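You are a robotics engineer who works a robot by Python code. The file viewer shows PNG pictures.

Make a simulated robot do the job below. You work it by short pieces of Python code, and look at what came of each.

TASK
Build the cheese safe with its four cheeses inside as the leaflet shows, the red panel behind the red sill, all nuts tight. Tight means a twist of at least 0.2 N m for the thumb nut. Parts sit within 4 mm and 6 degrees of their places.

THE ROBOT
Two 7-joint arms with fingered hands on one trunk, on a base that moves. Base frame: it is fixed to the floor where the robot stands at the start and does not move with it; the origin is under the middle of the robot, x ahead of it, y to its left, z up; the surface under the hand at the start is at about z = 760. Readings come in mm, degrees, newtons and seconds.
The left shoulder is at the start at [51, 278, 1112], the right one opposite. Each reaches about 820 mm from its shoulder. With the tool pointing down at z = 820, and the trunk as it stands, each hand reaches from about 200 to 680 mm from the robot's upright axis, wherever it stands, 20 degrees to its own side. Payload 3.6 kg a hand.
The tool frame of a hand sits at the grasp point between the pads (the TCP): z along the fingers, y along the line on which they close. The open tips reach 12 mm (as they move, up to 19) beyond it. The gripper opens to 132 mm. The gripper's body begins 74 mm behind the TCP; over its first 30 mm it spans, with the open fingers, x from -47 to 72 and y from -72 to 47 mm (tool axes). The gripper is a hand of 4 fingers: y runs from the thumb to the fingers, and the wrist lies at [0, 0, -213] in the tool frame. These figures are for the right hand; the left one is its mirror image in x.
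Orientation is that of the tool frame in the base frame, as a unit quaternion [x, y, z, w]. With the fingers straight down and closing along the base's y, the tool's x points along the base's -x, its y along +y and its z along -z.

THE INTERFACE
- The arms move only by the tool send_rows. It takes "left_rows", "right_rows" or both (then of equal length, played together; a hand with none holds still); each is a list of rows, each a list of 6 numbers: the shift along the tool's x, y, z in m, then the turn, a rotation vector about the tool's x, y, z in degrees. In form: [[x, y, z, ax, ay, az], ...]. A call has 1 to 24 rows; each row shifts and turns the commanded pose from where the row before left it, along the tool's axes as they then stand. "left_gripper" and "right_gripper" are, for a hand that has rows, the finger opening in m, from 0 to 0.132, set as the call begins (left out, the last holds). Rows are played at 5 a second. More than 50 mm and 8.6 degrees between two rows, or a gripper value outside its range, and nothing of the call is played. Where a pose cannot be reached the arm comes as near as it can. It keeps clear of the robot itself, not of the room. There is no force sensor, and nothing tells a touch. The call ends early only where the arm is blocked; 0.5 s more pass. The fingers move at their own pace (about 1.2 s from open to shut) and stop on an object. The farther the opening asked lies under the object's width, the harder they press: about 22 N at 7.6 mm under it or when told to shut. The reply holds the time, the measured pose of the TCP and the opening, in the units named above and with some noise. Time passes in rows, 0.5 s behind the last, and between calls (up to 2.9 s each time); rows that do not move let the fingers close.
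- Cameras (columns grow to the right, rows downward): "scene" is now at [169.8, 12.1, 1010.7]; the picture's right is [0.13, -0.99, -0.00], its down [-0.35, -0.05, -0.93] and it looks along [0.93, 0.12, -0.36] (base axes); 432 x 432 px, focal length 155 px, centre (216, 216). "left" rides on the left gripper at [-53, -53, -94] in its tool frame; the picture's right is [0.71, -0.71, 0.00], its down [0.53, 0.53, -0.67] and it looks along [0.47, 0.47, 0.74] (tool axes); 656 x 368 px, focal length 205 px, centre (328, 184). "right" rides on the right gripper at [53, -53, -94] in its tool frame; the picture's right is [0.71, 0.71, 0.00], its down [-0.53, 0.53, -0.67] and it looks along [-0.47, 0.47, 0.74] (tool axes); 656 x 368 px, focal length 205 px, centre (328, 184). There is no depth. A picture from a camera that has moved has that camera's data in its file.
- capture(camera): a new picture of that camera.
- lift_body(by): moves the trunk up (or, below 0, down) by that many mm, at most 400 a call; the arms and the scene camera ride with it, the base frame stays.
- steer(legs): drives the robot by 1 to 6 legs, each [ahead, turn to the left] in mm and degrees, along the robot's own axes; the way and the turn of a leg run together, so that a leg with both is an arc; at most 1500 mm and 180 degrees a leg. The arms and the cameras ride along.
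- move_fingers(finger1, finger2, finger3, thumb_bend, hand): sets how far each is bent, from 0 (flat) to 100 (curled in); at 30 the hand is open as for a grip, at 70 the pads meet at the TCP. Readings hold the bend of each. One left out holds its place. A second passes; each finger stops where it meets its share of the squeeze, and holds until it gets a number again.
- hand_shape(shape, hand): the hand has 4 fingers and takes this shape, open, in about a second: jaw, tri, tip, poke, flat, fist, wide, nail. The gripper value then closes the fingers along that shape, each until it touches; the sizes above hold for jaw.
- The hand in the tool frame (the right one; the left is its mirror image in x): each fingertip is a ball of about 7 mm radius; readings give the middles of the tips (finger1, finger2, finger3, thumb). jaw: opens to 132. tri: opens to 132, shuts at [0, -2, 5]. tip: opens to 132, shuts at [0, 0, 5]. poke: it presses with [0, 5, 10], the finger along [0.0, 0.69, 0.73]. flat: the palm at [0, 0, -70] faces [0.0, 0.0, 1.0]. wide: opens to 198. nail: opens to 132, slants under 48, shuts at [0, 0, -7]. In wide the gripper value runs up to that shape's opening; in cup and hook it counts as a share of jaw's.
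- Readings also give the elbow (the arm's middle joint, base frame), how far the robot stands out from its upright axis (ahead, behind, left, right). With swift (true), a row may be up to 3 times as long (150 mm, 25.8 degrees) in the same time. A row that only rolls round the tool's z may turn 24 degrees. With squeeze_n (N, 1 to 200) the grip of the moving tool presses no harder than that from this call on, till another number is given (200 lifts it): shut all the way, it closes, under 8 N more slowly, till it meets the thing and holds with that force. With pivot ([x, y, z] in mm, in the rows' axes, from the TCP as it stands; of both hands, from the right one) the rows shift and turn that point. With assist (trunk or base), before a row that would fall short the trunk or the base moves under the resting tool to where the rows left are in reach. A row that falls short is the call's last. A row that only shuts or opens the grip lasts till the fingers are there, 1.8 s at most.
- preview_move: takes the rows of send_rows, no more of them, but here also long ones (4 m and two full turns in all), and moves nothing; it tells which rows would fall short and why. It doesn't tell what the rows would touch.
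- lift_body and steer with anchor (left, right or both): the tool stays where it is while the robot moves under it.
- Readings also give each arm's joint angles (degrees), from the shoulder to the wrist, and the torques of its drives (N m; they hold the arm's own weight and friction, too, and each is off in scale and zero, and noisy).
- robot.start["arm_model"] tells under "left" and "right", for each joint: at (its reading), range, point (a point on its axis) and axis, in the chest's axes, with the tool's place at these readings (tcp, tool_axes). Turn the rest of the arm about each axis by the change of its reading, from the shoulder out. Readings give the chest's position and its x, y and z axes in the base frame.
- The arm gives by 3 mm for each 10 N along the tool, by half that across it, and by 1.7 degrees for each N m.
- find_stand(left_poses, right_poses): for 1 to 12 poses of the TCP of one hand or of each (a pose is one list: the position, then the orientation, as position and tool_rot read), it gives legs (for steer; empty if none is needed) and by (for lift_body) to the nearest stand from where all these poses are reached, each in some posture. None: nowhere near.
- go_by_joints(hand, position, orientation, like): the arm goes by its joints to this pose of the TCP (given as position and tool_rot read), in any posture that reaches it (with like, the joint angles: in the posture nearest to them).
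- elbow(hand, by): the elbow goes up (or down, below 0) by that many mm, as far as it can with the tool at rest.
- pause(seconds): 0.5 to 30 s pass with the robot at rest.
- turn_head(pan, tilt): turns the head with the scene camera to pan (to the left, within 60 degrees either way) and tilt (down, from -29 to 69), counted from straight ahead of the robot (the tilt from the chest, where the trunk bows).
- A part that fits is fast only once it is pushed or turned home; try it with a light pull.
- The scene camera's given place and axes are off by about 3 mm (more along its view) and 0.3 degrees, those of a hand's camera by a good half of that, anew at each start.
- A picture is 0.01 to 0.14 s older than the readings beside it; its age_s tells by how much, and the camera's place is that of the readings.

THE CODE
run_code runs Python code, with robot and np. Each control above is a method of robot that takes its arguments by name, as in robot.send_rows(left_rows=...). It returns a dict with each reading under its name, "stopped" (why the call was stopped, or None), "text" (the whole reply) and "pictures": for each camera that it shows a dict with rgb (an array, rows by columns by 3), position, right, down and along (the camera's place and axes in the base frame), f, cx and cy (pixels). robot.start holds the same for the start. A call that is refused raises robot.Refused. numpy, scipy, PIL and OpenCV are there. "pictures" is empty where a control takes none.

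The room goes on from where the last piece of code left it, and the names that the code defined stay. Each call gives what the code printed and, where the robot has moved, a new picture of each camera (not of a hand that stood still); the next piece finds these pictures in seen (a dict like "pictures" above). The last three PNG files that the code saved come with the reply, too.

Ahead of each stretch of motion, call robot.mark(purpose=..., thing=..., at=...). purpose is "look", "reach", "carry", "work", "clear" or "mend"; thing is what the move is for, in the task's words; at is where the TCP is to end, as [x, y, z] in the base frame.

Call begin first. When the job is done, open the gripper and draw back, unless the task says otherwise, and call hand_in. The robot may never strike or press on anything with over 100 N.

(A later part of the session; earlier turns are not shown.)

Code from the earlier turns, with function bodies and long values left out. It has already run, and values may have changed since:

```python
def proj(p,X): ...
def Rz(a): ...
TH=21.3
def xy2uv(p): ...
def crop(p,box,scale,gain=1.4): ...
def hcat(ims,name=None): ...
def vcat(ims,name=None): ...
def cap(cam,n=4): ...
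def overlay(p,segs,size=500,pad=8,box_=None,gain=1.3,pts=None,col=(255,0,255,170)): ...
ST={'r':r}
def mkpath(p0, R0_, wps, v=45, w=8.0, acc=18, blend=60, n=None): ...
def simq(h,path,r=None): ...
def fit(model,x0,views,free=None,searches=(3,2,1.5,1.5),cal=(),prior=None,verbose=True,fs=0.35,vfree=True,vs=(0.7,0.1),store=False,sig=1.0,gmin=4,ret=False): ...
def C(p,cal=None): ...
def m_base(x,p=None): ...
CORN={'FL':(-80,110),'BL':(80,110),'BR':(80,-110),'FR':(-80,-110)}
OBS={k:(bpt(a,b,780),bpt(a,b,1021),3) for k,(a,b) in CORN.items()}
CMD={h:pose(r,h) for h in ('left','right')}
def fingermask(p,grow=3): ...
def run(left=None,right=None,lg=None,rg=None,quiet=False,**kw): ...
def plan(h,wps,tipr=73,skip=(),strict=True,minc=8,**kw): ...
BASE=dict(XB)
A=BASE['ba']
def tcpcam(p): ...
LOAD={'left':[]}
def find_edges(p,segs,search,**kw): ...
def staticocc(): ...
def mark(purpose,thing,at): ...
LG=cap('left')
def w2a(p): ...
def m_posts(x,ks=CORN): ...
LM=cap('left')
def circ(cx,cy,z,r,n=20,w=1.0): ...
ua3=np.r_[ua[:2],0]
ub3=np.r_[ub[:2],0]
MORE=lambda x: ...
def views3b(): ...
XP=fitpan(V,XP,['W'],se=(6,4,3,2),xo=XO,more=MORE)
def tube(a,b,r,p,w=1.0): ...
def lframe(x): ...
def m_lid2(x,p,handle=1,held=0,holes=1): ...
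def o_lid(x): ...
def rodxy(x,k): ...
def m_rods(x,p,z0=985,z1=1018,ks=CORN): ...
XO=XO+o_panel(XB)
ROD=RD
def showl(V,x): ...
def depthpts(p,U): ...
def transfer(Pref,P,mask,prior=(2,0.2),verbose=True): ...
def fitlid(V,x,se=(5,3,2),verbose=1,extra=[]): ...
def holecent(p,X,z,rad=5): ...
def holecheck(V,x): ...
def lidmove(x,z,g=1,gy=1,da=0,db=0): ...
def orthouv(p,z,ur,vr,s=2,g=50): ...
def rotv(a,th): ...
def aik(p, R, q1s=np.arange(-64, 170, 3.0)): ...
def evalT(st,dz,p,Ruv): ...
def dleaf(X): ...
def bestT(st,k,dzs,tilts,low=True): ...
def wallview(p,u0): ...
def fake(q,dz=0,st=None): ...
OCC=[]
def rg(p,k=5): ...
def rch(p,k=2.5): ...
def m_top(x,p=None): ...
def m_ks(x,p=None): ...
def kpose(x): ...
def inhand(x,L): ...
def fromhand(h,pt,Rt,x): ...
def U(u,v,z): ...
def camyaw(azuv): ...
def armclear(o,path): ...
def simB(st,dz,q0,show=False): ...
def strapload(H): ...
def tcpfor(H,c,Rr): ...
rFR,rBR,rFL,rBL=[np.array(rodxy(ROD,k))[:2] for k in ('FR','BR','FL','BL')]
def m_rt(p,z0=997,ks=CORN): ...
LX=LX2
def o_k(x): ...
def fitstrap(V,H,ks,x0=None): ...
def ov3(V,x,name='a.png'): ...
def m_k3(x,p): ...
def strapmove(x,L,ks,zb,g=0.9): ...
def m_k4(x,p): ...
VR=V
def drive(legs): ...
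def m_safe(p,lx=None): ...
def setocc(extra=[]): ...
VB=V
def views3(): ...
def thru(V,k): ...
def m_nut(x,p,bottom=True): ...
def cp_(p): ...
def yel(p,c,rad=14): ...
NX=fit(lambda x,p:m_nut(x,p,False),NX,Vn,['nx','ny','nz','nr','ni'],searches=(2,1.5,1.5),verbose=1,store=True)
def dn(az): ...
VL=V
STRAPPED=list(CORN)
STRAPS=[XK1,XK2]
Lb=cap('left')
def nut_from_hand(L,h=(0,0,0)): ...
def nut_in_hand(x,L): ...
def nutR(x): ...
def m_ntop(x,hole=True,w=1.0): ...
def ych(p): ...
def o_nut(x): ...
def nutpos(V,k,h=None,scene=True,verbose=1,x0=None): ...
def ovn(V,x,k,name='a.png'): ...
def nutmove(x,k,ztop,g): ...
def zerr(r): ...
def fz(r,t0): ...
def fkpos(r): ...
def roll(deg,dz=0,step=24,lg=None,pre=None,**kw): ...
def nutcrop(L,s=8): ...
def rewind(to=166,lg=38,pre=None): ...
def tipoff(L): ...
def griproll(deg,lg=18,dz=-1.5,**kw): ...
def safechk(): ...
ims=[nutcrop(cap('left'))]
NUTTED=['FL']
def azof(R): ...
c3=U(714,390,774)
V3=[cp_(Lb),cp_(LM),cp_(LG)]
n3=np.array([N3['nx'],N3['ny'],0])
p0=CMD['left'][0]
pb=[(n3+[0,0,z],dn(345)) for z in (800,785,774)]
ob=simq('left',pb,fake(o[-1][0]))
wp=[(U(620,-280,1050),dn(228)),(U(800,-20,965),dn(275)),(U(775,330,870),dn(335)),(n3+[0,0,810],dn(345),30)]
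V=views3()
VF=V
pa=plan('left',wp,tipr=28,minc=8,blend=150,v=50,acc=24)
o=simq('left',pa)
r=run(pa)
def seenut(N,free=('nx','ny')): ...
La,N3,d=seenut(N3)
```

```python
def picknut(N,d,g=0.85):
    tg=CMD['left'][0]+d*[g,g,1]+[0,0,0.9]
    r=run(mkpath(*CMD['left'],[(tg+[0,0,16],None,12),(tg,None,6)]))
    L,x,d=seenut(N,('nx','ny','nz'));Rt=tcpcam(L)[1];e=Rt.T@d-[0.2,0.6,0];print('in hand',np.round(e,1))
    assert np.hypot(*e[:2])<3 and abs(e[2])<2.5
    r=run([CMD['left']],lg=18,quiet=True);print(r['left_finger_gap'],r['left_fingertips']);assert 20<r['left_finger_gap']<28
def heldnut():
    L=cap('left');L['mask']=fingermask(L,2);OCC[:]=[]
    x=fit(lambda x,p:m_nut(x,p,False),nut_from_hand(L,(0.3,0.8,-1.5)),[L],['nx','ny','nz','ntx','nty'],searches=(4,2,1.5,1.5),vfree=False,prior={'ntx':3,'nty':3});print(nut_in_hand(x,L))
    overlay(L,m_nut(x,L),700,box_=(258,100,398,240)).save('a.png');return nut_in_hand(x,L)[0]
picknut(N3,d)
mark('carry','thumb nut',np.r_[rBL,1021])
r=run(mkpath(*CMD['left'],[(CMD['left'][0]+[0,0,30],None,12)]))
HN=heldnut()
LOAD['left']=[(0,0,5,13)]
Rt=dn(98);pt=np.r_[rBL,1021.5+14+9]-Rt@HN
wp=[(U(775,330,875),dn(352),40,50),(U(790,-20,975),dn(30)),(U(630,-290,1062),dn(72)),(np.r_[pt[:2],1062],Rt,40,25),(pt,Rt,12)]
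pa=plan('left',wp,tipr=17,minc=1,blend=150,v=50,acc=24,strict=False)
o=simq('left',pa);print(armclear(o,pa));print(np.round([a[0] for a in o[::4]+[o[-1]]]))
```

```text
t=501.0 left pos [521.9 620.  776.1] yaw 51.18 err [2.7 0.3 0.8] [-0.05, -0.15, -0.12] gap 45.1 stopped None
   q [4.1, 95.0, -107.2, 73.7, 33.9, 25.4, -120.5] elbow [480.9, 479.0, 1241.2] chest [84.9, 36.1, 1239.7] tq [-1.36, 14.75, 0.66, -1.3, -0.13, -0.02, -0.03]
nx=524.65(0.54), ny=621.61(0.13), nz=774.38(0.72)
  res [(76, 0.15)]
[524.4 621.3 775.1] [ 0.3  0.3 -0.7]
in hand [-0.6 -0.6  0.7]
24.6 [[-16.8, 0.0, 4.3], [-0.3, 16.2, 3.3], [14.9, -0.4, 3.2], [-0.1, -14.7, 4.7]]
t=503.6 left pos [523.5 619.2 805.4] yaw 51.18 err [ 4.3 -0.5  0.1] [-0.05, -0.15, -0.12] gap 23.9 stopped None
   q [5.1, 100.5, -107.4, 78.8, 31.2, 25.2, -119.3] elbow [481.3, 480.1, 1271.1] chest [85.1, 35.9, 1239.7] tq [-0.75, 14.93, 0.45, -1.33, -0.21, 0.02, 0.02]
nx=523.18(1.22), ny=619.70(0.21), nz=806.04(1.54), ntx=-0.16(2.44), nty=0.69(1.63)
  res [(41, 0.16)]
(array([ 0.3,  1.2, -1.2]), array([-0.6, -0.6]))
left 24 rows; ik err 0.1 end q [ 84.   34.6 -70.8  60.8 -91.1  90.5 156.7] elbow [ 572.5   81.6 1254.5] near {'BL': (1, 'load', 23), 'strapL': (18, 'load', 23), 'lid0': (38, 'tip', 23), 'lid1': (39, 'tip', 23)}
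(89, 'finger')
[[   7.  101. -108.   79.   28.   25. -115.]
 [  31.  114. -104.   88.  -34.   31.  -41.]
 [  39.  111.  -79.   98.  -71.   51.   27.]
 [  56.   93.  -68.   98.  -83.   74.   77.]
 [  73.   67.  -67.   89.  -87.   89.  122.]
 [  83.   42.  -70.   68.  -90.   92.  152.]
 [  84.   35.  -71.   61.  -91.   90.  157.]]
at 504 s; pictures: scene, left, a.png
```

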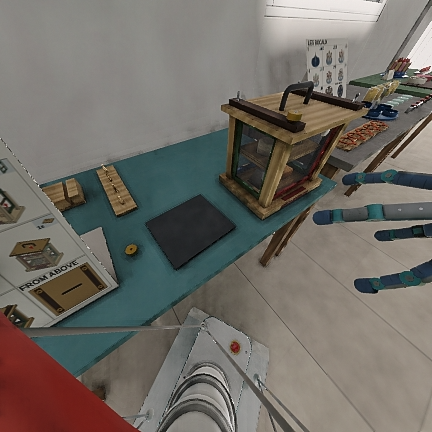

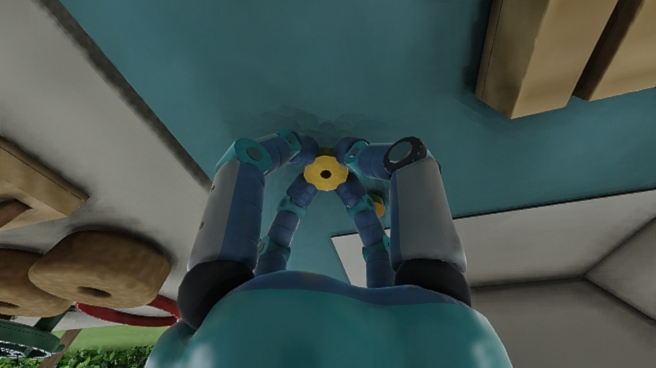

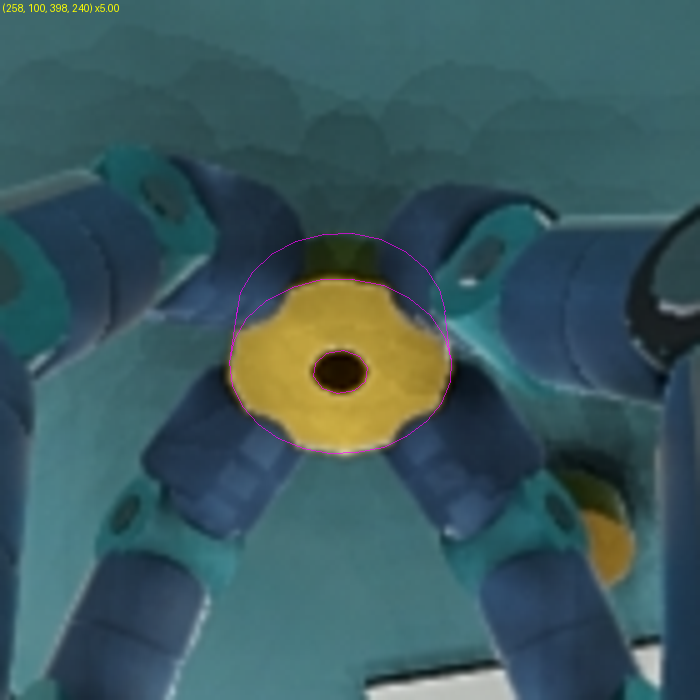

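```python
Rt=dn(104);pt=np.r_[rBL,1021.5+14+9]-Rt@HN-2*ub3-[0,0,2]
wp=[(U(775,330,875),dn(352),40,50),(U(790,-20,975),dn(32)),(U(630,-290,1062),dn(76)),(np.r_[pt[:2],1062],Rt,40,25),(pt,Rt,12)]
pa=plan('left',wp,tipr=17,minc=-2,blend=150,v=50,acc=24)
r=run(pa);T0=np.array(r['left_joint torques']);T0[6]=0
def m_nuts(p):
    s=[]
    for k in NUTTED:
        c=rodxy(ROD,k);s+=circ(c[0],c[1],1020.2,13,16)
    return []
V=views3();V[0]['mask']=fingermask(V[0],2);xn=nutpos(V,'BL',scene=False);ovn(V,xn,'BL');overlay(V[0],m_safe(V[0]),1300,box_=(0,0,656,300)).save('b.png')
```

```text
left 24 rows; ik err 0.1 end q [ 84.   34.1 -70.9  60.  -91.2  90.3 162.3] elbow [ 571.3   79.3 1253.5] near {'BL': (-1, 'load', 23), 'strapL': (16, 'load', 23), 'lid0': (37, 'tip', 23), 'lid1': (37, 'tip', 23)}
t=509.5 left pos [ 637.7 -202.6 1044.7] yaw -190.33 err [-2.7 -0.7  3.4] [-0.45, 0.15, -0.63] gap 23.7 stopped None
   q [83.5, 34.7, -69.5, 61.9, -91.8, 90.8, 163.0] elbow [576.3, 85.2, 1254.1] chest [86.8, 34.0, 1241.0] tq [16.28, 4.8, 6.57, 1.18, -0.16, 0.12, 0.06]

  res [(648, 0.4), (1090, 0.21)]
   view 0 left [-0.14, 1.27, 0.58, 0.38, 0.08, -0.02]
   view 1 scene [0.03, 0.03, 0.02, -0.01, -0.0, 0.0]
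BL nut top - rod tip (a,b,z): left only [-0.76, -3.92, 23.15] both [-0.76, -3.92, 23.15] inhand [0.87, 1.53, -0.07]
at 510 s; pictures: scene, left, a.png, b.png
```

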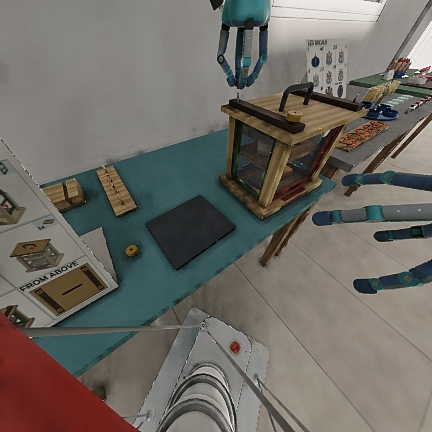

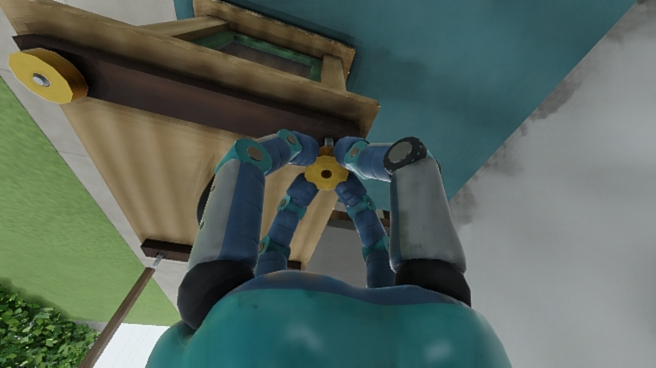

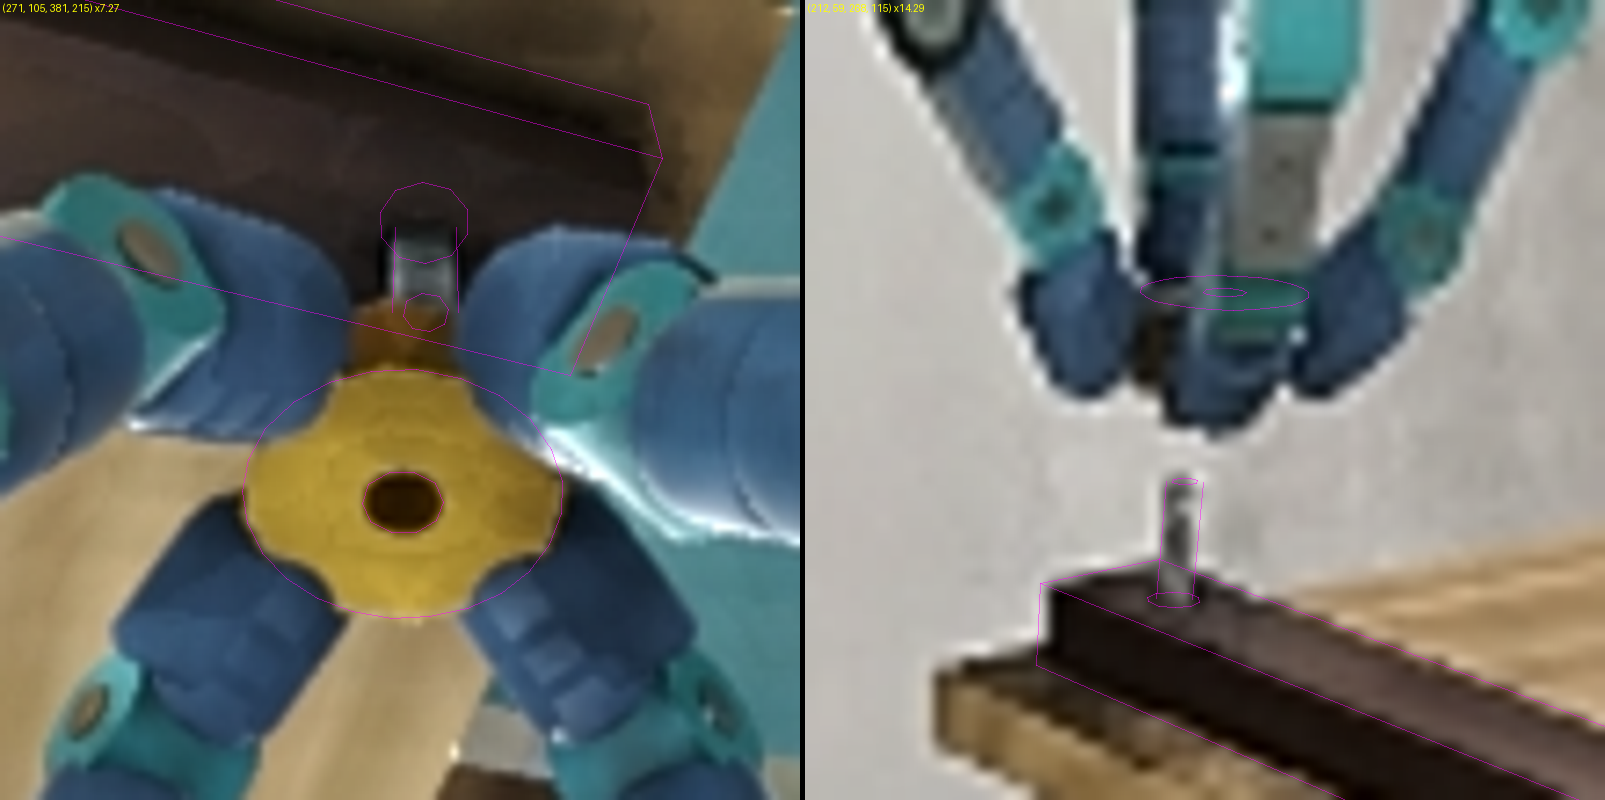

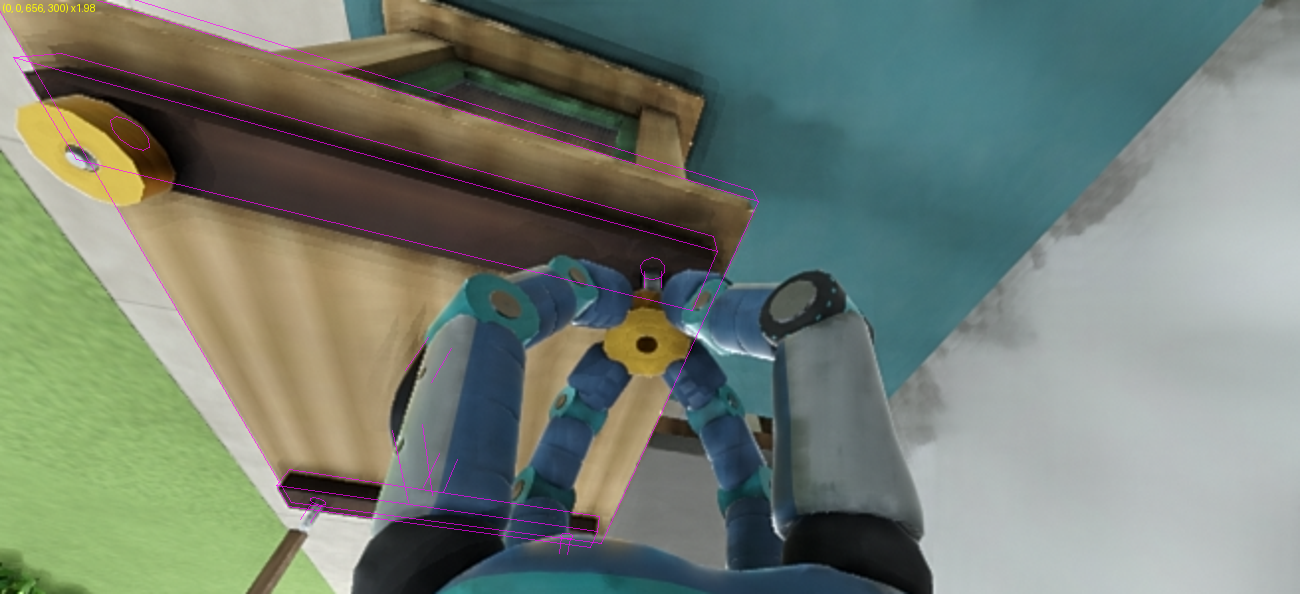

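```python
def m_nuts(p):
    s=[]
    for k in NUTTED:
        c=rodxy(ROD,k);s+=circ(c[0],c[1],1020.0,13.05,24,2.0)
    return s
def m_safe(p,lx=None):
    s=m_lid2(lx or LX,p,held=1,holes=0)+[(a,b,n,2*w) for a,b,n,w in m_rt(p,1007,[k for k in STRAPPED if k not in NUTTED])]+m_nuts(p)
    for x in STRAPS:s=s+m_k4(x,p)
    return s if p['cam']=='left' else s+m_base(BASE)+m_posts(XP)
def setocc(extra=[]):OCC[:]=[(R_,c,(12.5,12.5,h[2])) if h[2]==100 else (R_,c,h) for R_,c,h in staticocc()]+XO+o_lid(LX)+sum([o_k(x) for x in STRAPS],[])+[(np.eye(3),np.r_[rodxy(ROD,k)[:2],1013],(12,12,7)) for k in NUTTED]+extra
L=V[0]; print(tcpcam(dict(L,d=np.zeros(6)))[0])
setocc(o_nut(xn));res=[]
for dy in (-4,-2,0,2,4):
    Lc_=dict(L);Lc_['d']=np.array([0,dy,0,0,0,0.]);Lc_['vs']=(4,.5)
    fit(lambda y,p:m_safe(p),{},[Lc_],free=[],searches=(3,2.5,1.5,1.5),store=True,verbose=2);res.append(Lc_)
```

```text
[ 639.3 -202.9 1044.7]

  res [(903, 0.27)]
   view 0 left [2.66, -1.29, -0.14, 0.51, -0.36, -0.29]

  res [(903, 0.27)]
   view 0 left [2.65, -1.28, -0.14, 0.51, -0.36, -0.29]

  res [(611, 0.4)]
   view 0 left [1.45, 1.28, 2.16, 0.58, -0.45, 0.21]

  res [(625, 0.51)]
   view 0 left [1.51, 1.73, 2.28, 0.73, -0.42, -0.08]

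  res [(558, 0.56)]
   view 0 left [-3.2, 5.51, 0.89, 0.72, 0.58, 0.08]
at 510 s; pictures: none, as the robot has not moved
```

```python
V[0]['d']=res[0]['d'];V[0]['vs']=(3,.4)
def fitsafe2(V,i):
    def mm(y,p):
        old=STRAPS[i];STRAPS[i]=y;s=m_safe(p);STRAPS[i]=old;return s
    y=fit(mm,STRAPS[i],V[:2],['kx1','ky1','ka1','kz'],searches=(2.5,2,1.5,1.5),store=True,verbose=2,prior={'kz':.3});c,Rr=kpose(y);print([np.round(w2a(c+Rr@[s,0,0]),2).tolist() for s in (-80,80)]);return y
c,Rr=kpose(STRAPS[1]);print([np.round(w2a(c+Rr@[s,0,0]),2).tolist() for s in (-80,80)])
y=fitsafe2(V,1);STRAPS[1]=y
def nutpos(V,k,h=None,scene=False,verbose=1,starts=((0,0),(0,-3),(0,3),(3,0),(-3,0))):
    L,P=V[0],V[1];L['vs']=(2.5,.35);P['vs']=(.15,.015)
    x=nut_from_hand(L,HN if h is None else h);setocc(o_nut(x));best=None;d0=L.get('d',np.zeros(6))
    for s in starts:
        Lc_=dict(L);Lc_['d']=d0+np.array([s[0],s[1],0,0,0,0.]);fit(lambda y,p:m_safe(p),{},[Lc_],free=[],searches=(3,2.5,1.5,1.5),store=True,verbose=0)
        e=find_edges(C(Lc_),m_safe(Lc_),0.8,gmin=4);sc=(e[:,6]**2).sum() if len(e) else 0
        if best is None or sc>best[0]:best=(sc,Lc_['d'],len(e))
    L['d']=best[1];fit(lambda y,p:m_safe(p),{},[L],free=[],searches=(1.5,1.5),store=True,verbose=2*(verbose>0))
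    x=nut_from_hand(L,HN if h is None else h);Ln,Pn=ych(L),ych(P)
    x=fit(lambda y,p:m_ntop(y),x,[Ln],['nx','ny','nz'],searches=(3,2,1.5,1.5),vfree=False,verbose=0,prior={'nz':0.5})
    if scene:x=fit(lambda y,p:m_ntop(y,p['cam']=='left'),x,[Ln,Pn],['nx','ny','nz'],searches=(2,1.5,1.5),vfree=False,verbose=verbose)
    c=np.r_[rodxy(ROD,k)[:2],1021.5];f=lambda x:np.round(Rz(-A)@(np.array([x['nx'],x['ny'],x['nz']])-c),2).tolist()
    print(k,'nut top - rod tip (a,b,z):',f(x),'inhand',np.round(nut_in_hand(x,L)[0],2).tolist());return x
xn=nutpos(V,'BL');ovn(V,xn,'BL');overlay(V[0],m_safe(V[0]),1400,box_=(0,0,456,300)).save('b.png')
```

```text
[[-80.36, 109.69, 1005.71], [79.64, 110.33, 1005.71]]
kx1=564.10(0.24), ky1=-227.28(0.17), ka1=18.92(0.09), kz=1005.53(0.16)
  res [(894, 0.21), (1100, 0.21)]
   view 0 left [2.04, -1.3, -0.51, 0.43, -0.22, -0.21]
   view 1 scene [0.03, 0.09, 0.06, -0.01, -0.0, 0.0]
[[-80.16, 109.57, 1005.53], [79.84, 109.86, 1005.53]]

  res [(883, 0.2)]
   view 0 left [2.14, -1.28, -0.46, 0.44, -0.24, -0.22]
BL nut top - rod tip (a,b,z): [-0.16, -0.17, 23.13] inhand [0.33, 0.98, -1.07]
at 510 s; pictures: a.png, b.png
```

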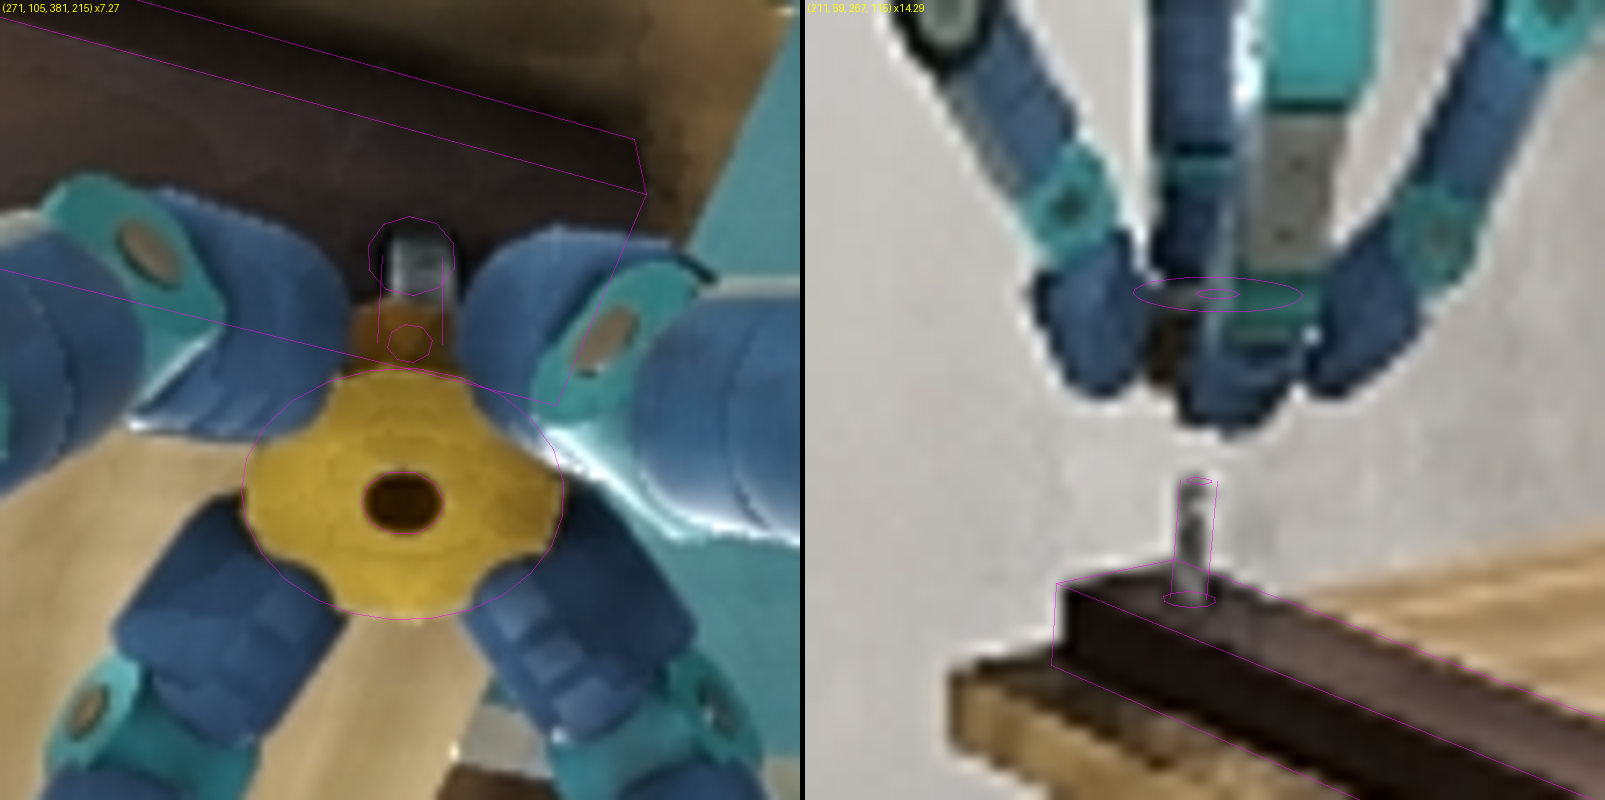

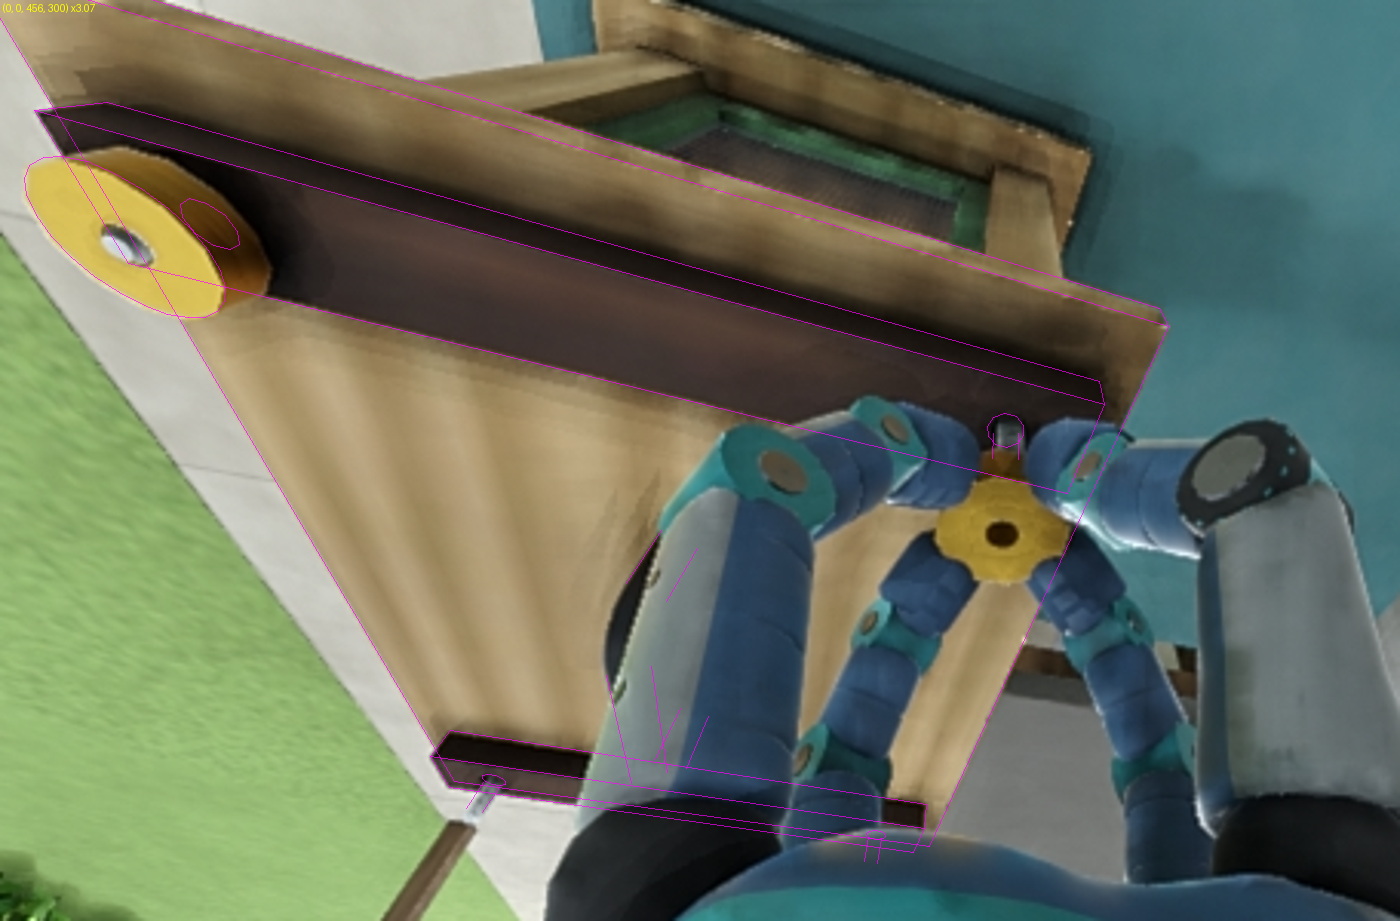

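```python
def m_r2(y,p):
    s=[]
    for k in p['rods']:
        c=rodxy(y,k);s+=tube(np.r_[c[:2],1008],np.r_[c[:2],1019.5],y['rr'],p)
    return s
sets=[(VB[0],('FL','BL','FR','BR')),(VL[0],('FL','BL','BR')),(VR[0],('FR','BR','BL','FL')),(V[0],('BL','FR')),(VB[2],('FL','FR')),(VR[2],('FR','BR','FL','BL')),(VR[1],tuple(CORN)),(VL[1],('BL','FL','FR')),(V[1],('BL','FR'))]
vs_=[];ims=[]
for p,ks in sets:
    q_=cp_(p);q_['rods']=ks;q_['noocc']=True;vs_.append(q_)
for k in ('BL','FR','BR'):
    row=[]
    for q_ in vs_:
        if k in q_['rods']:
            c=rodxy(ROD,k);u=proj(C(q_),np.r_[c[:2],1013]).astype(int);hw=16
            row.append(overlay(q_,m_r2(ROD,dict(q_,rods=(k,)))+circ(c[0],c[1],1021.5,2.1,8),230,box_=(int(u[0]-hw),int(u[1]-hw),int(u[0]+hw),int(u[1]+hw)),gain=1.3,col=(255,0,255,150)))
    ims.append(hcat(row))
vcat(ims).save('a.png')
```

```text
at 510 s; pictures: a.png
```

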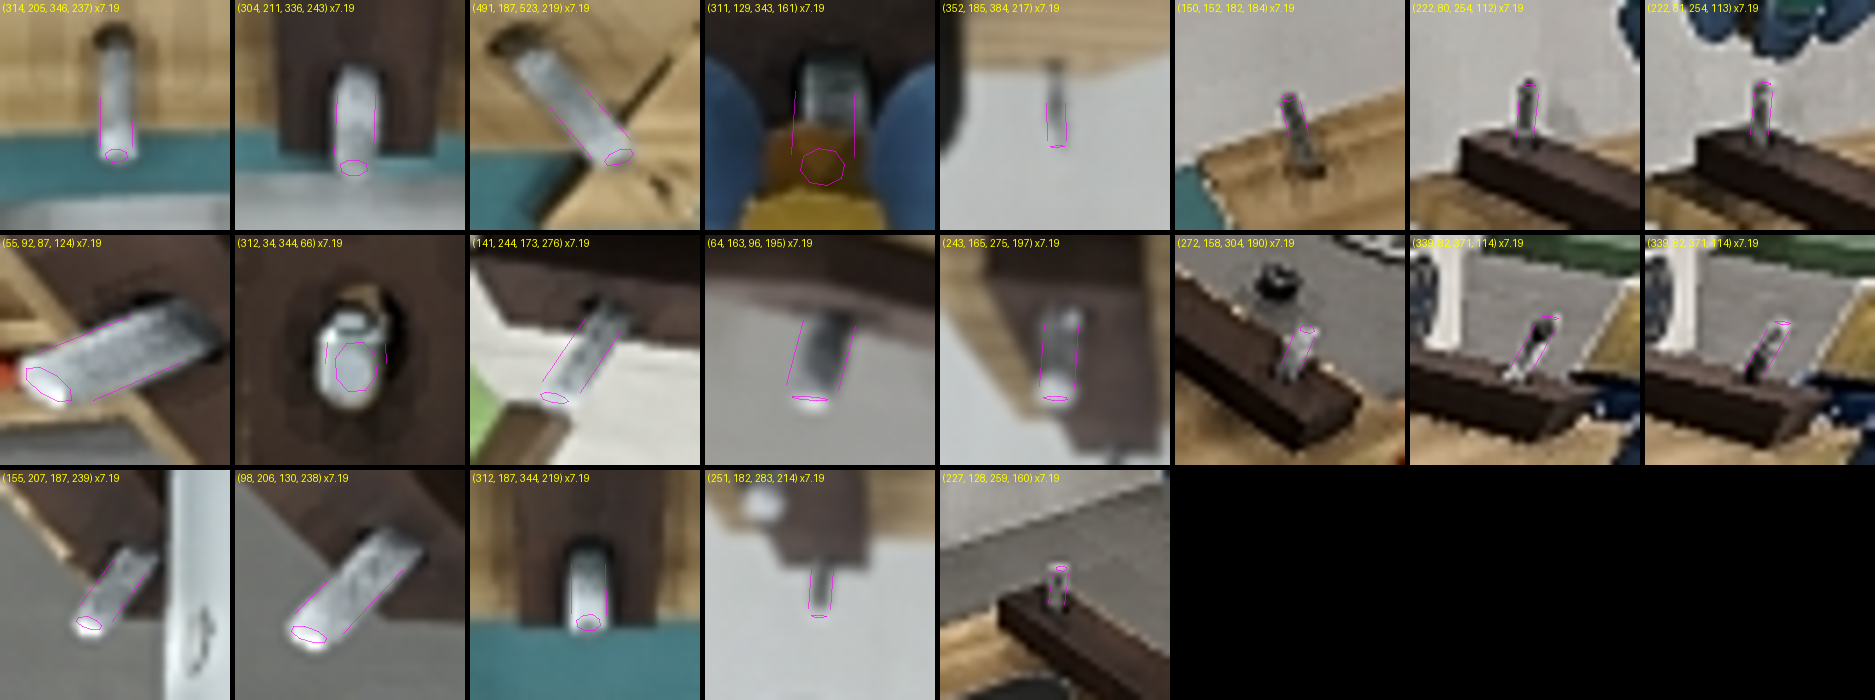

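```python
ROD['BLra']=0.7;ROD['FRra']=0.5;ROD['FRrb']=-0.6
HN=nut_in_hand(xn,V[0])[0]
tg=CMD['left'][0]+0.9*ua3+0.2*ub3+[0,0,-5.8]
r=run(mkpath(*CMD['left'],[(tg,None,3)]))
T0=(T0+np.array(r['left_joint torques']))/2;T0[6]=0
V=views3();V[0]['mask']=fingermask(V[0],1);V[0]['d']=np.array([2,-1.3,-.4,.4,-.2,-.2]);xn=nutpos(V,'BL');ovn(V,xn,'BL')
```

```text
t=510.4 left pos [ 640.4 -201.9 1037.5] yaw -190.33 err [-0.7 -0.5  2. ] [-0.45, 0.15, -0.63] gap 23.7 stopped None
   q [83.0, 34.6, -69.7, 61.6, -92.1, 90.2, 162.6] elbow [574.3, 84.2, 1249.7] chest [86.9, 33.9, 1241.0] tq [16.4, 4.13, 6.38, 0.86, -0.21, 0.07, -0.01]

  res [(848, 0.26)]
   view 0 left [1.83, -1.49, -0.6, 0.25, -0.29, -0.13]
BL nut top - rod tip (a,b,z): [0.87, 0.07, 16.46] inhand [0.36, 1.03, -0.99]
at 510 s; pictures: scene, left, a.png
```

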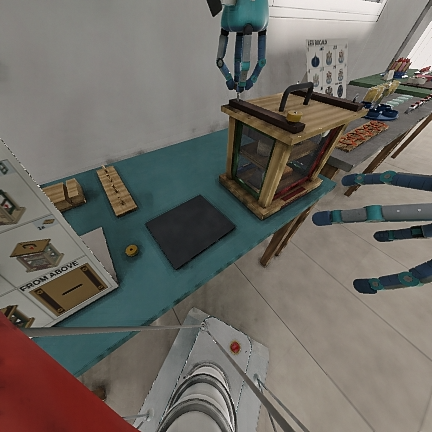

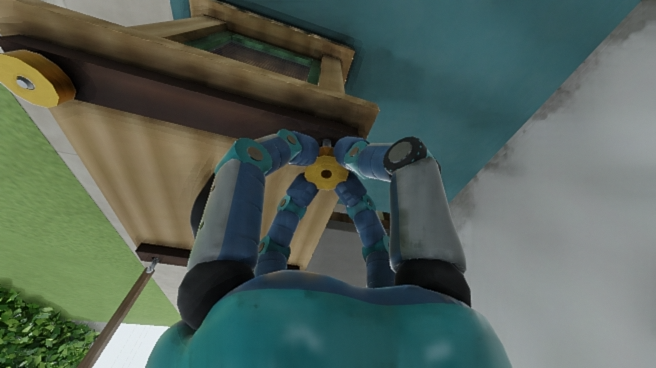

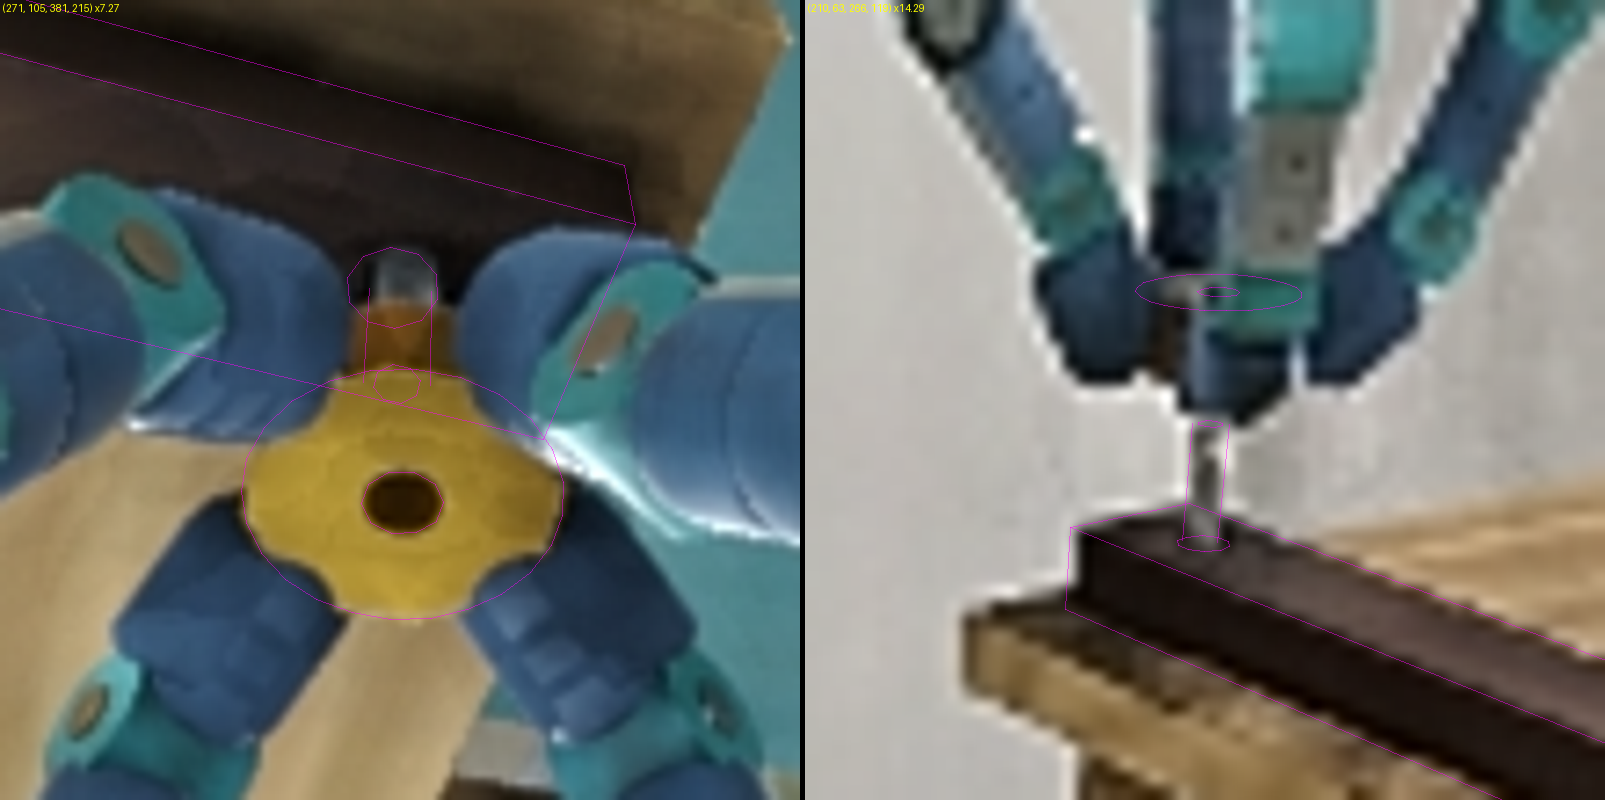

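```python
def down_by(zs,pre=0):
    p=CMD['left'][0]+pre;r=run([(p-[0,0,z],CMD['left'][1]) for z in zs],quiet=True);F=fz(r,T0);print('t',r['clock'],'F',F,'fk',np.round(fkpos(r)-CMD['left'][0],1),r['left_fingertips']);return F
print(np.round(fkpos(r)-CMD['left'][0],1))
F=down_by((1.5,3,4.5,6))
if F[2]<3.5:
    F=down_by((2.5,5,7.5,9.3))
V=views3();V[0]['mask']=fingermask(V[0],1);V[0]['d']=np.array([2,-1.3,-.4,.4,-.2,-.2]);xn=nutpos(V,'BL');ovn(V,xn,'BL');print(tipoff(V[0]))
```

```text
[-1.8 -1.4  4.4]
t 511.5 F [-0.3  0.9  0.4] fk [-1.6 -1.1  5.2] [[-16.8, 0.0, 4.3], [-0.4, 16.3, 4.8], [15.9, 0.2, 3.9], [-0.1, -14.7, 4.7]]
t 512.5 F [-1.2  0.8  2.2] fk [-1.6 -0.6  5.4] [[-16.8, 0.0, 4.3], [-0.4, 16.3, 4.8], [15.9, 0.2, 3.9], [-0.1, -14.7, 4.7]]

  res [(800, 0.26)]
   view 0 left [0.65, -1.14, -1.64, 0.25, -0.07, -0.1]
BL nut top - rod tip (a,b,z): [0.15, 0.27, 2.06] inhand [0.4, 1.12, -0.93]
(-1.62, array([1. , 1.8, 0.2]))
at 513 s; pictures: scene, left, a.png
```

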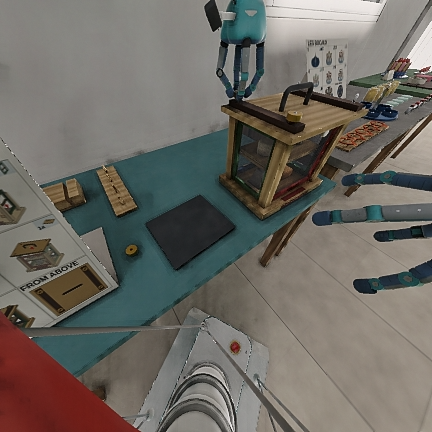

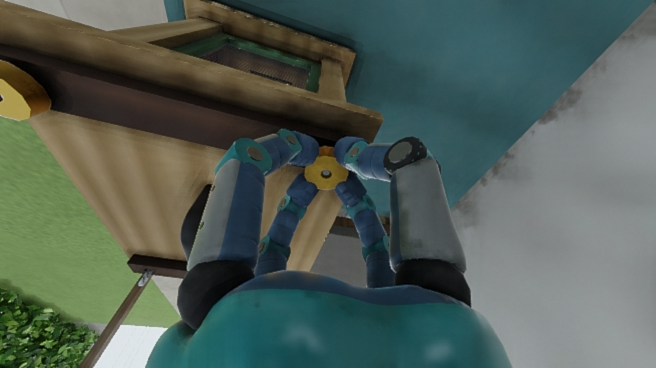

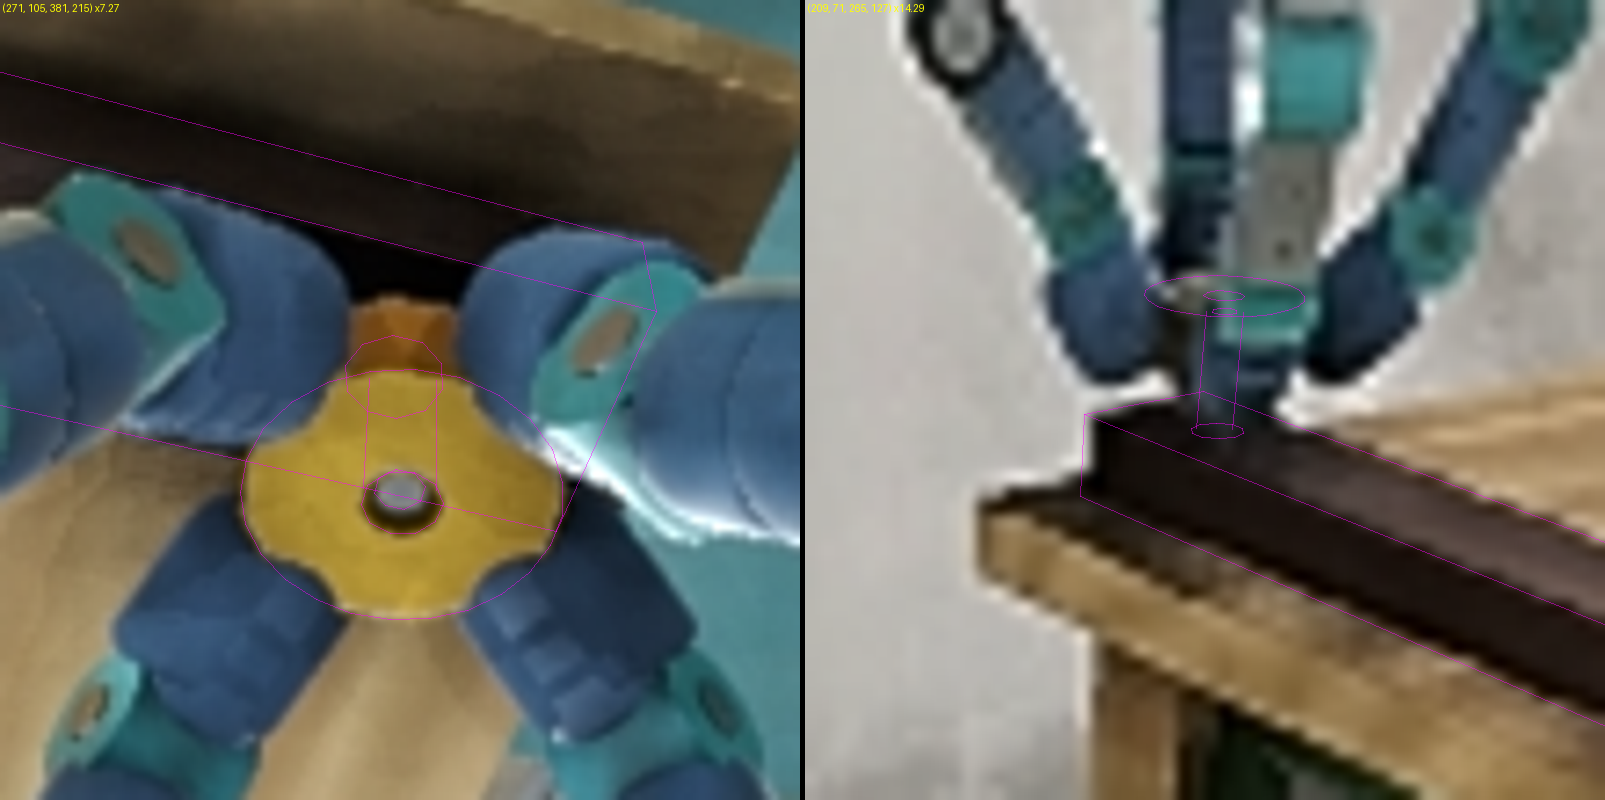

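```python
mark('work','thumb nut',CMD['left'][0])
def j7():return ST['r']['left_joint angles'][6]
r=roll(j7()+167,dz=-0.9);L=cap('left');print(tipoff(L));ims=[nutcrop(L)]
r=rewind(167,38,pre=np.array([0,0,1.0]));L=cap('left');t=tipoff(L);print(t);ims.append(nutcrop(L))
hcat(ims).save('a.png')
```

```text
t 516.0 None [] j7 -167.1 tq7 -0.03 F [-2.1  1.7  2.1] fk [-2.5 -0.2  5.8] roterr [ 0.1  0.1 -0.4] gap 23.3 [[-16.8, 0.0, 4.3], [-0.4, 16.3, 4.8], [15.9, 0.2, 3.9], [-0.1, -14.7, 4.7]]
(-0.58, array([1.2, 1.9, 0.4]))
rewound t 520.5 None j7 167.6 tq7 0.06 F [ 0.  -0.6 -0.5] fk [-1.8 -0.4  5.1] gap 38.0
(-0.53, array([0.2, 1.2, 0.3]))
at 520 s; pictures: scene, left, a.png
```

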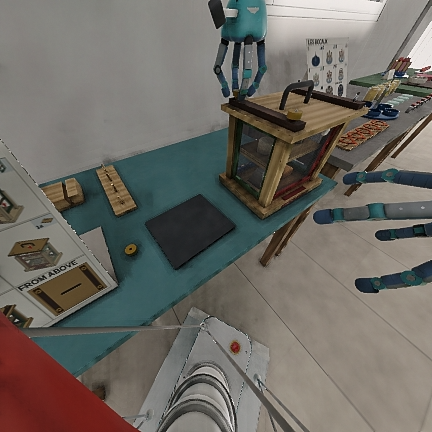

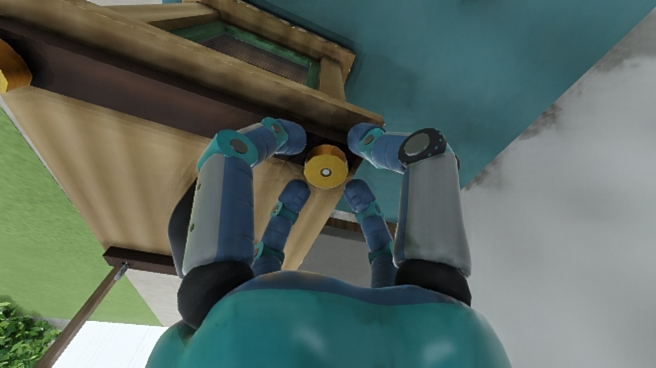

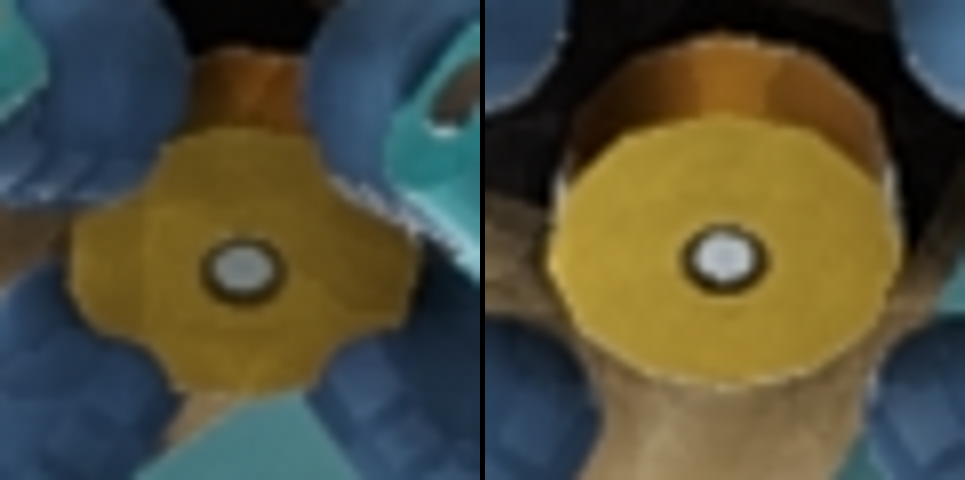

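```python
ims=[]
r=griproll(j7()+167,dz=-1.6);L=cap('left');print(tipoff(L));ims.append(nutcrop(L))
assert abs(r['left_joint torques'][6])<0.13
r=rewind(167,38,pre=np.array([0,0,0.5]));L=cap('left');print(tipoff(L));ims.append(nutcrop(L))
r=griproll(j7()+167,dz=-1.6);L=cap('left');print(tipoff(L));ims.append(nutcrop(L))
hcat(ims).save('a.png')
```

```text
t 524.8 None j7 -167.7 tq7 -0.03 F [-2.9 -0.6 -0.6] fk [-2.1 -1.1  4.8] roterr [ 0.1  0.1 -0.5] gap 25.3 [[-15.6, -0.6, 4.7], [-0.2, 14.5, 3.1], [16.2, 0.5, 3.1], [-0.5, -16.1, 4.4]]
(0.03, array([ 1.3,  1. , -1. ]))
rewound t 529.3 None j7 167.2 tq7 -0.02 F [-0.1 -0.3 -0.6] fk [-1.6 -1.1  4.9] gap 38.1
(0.27, array([ 0.3,  0.6, -0.6]))
t 533.6 None j7 -167.2 tq7 -0.06 F [-3.2 -0.2 -2.4] fk [-1.7 -0.4  4.6] roterr [ 0.2  0.3 -0.3] gap 25.0 [[-17.5, -0.6, 4.2], [0.5, 15.6, 2.8], [14.9, -0.3, 2.8], [-0.1, -16.3, 4.0]]
(0.45, array([ 0.3,  1.2, -1.6]))
at 534 s; pictures: scene, left, a.png
```

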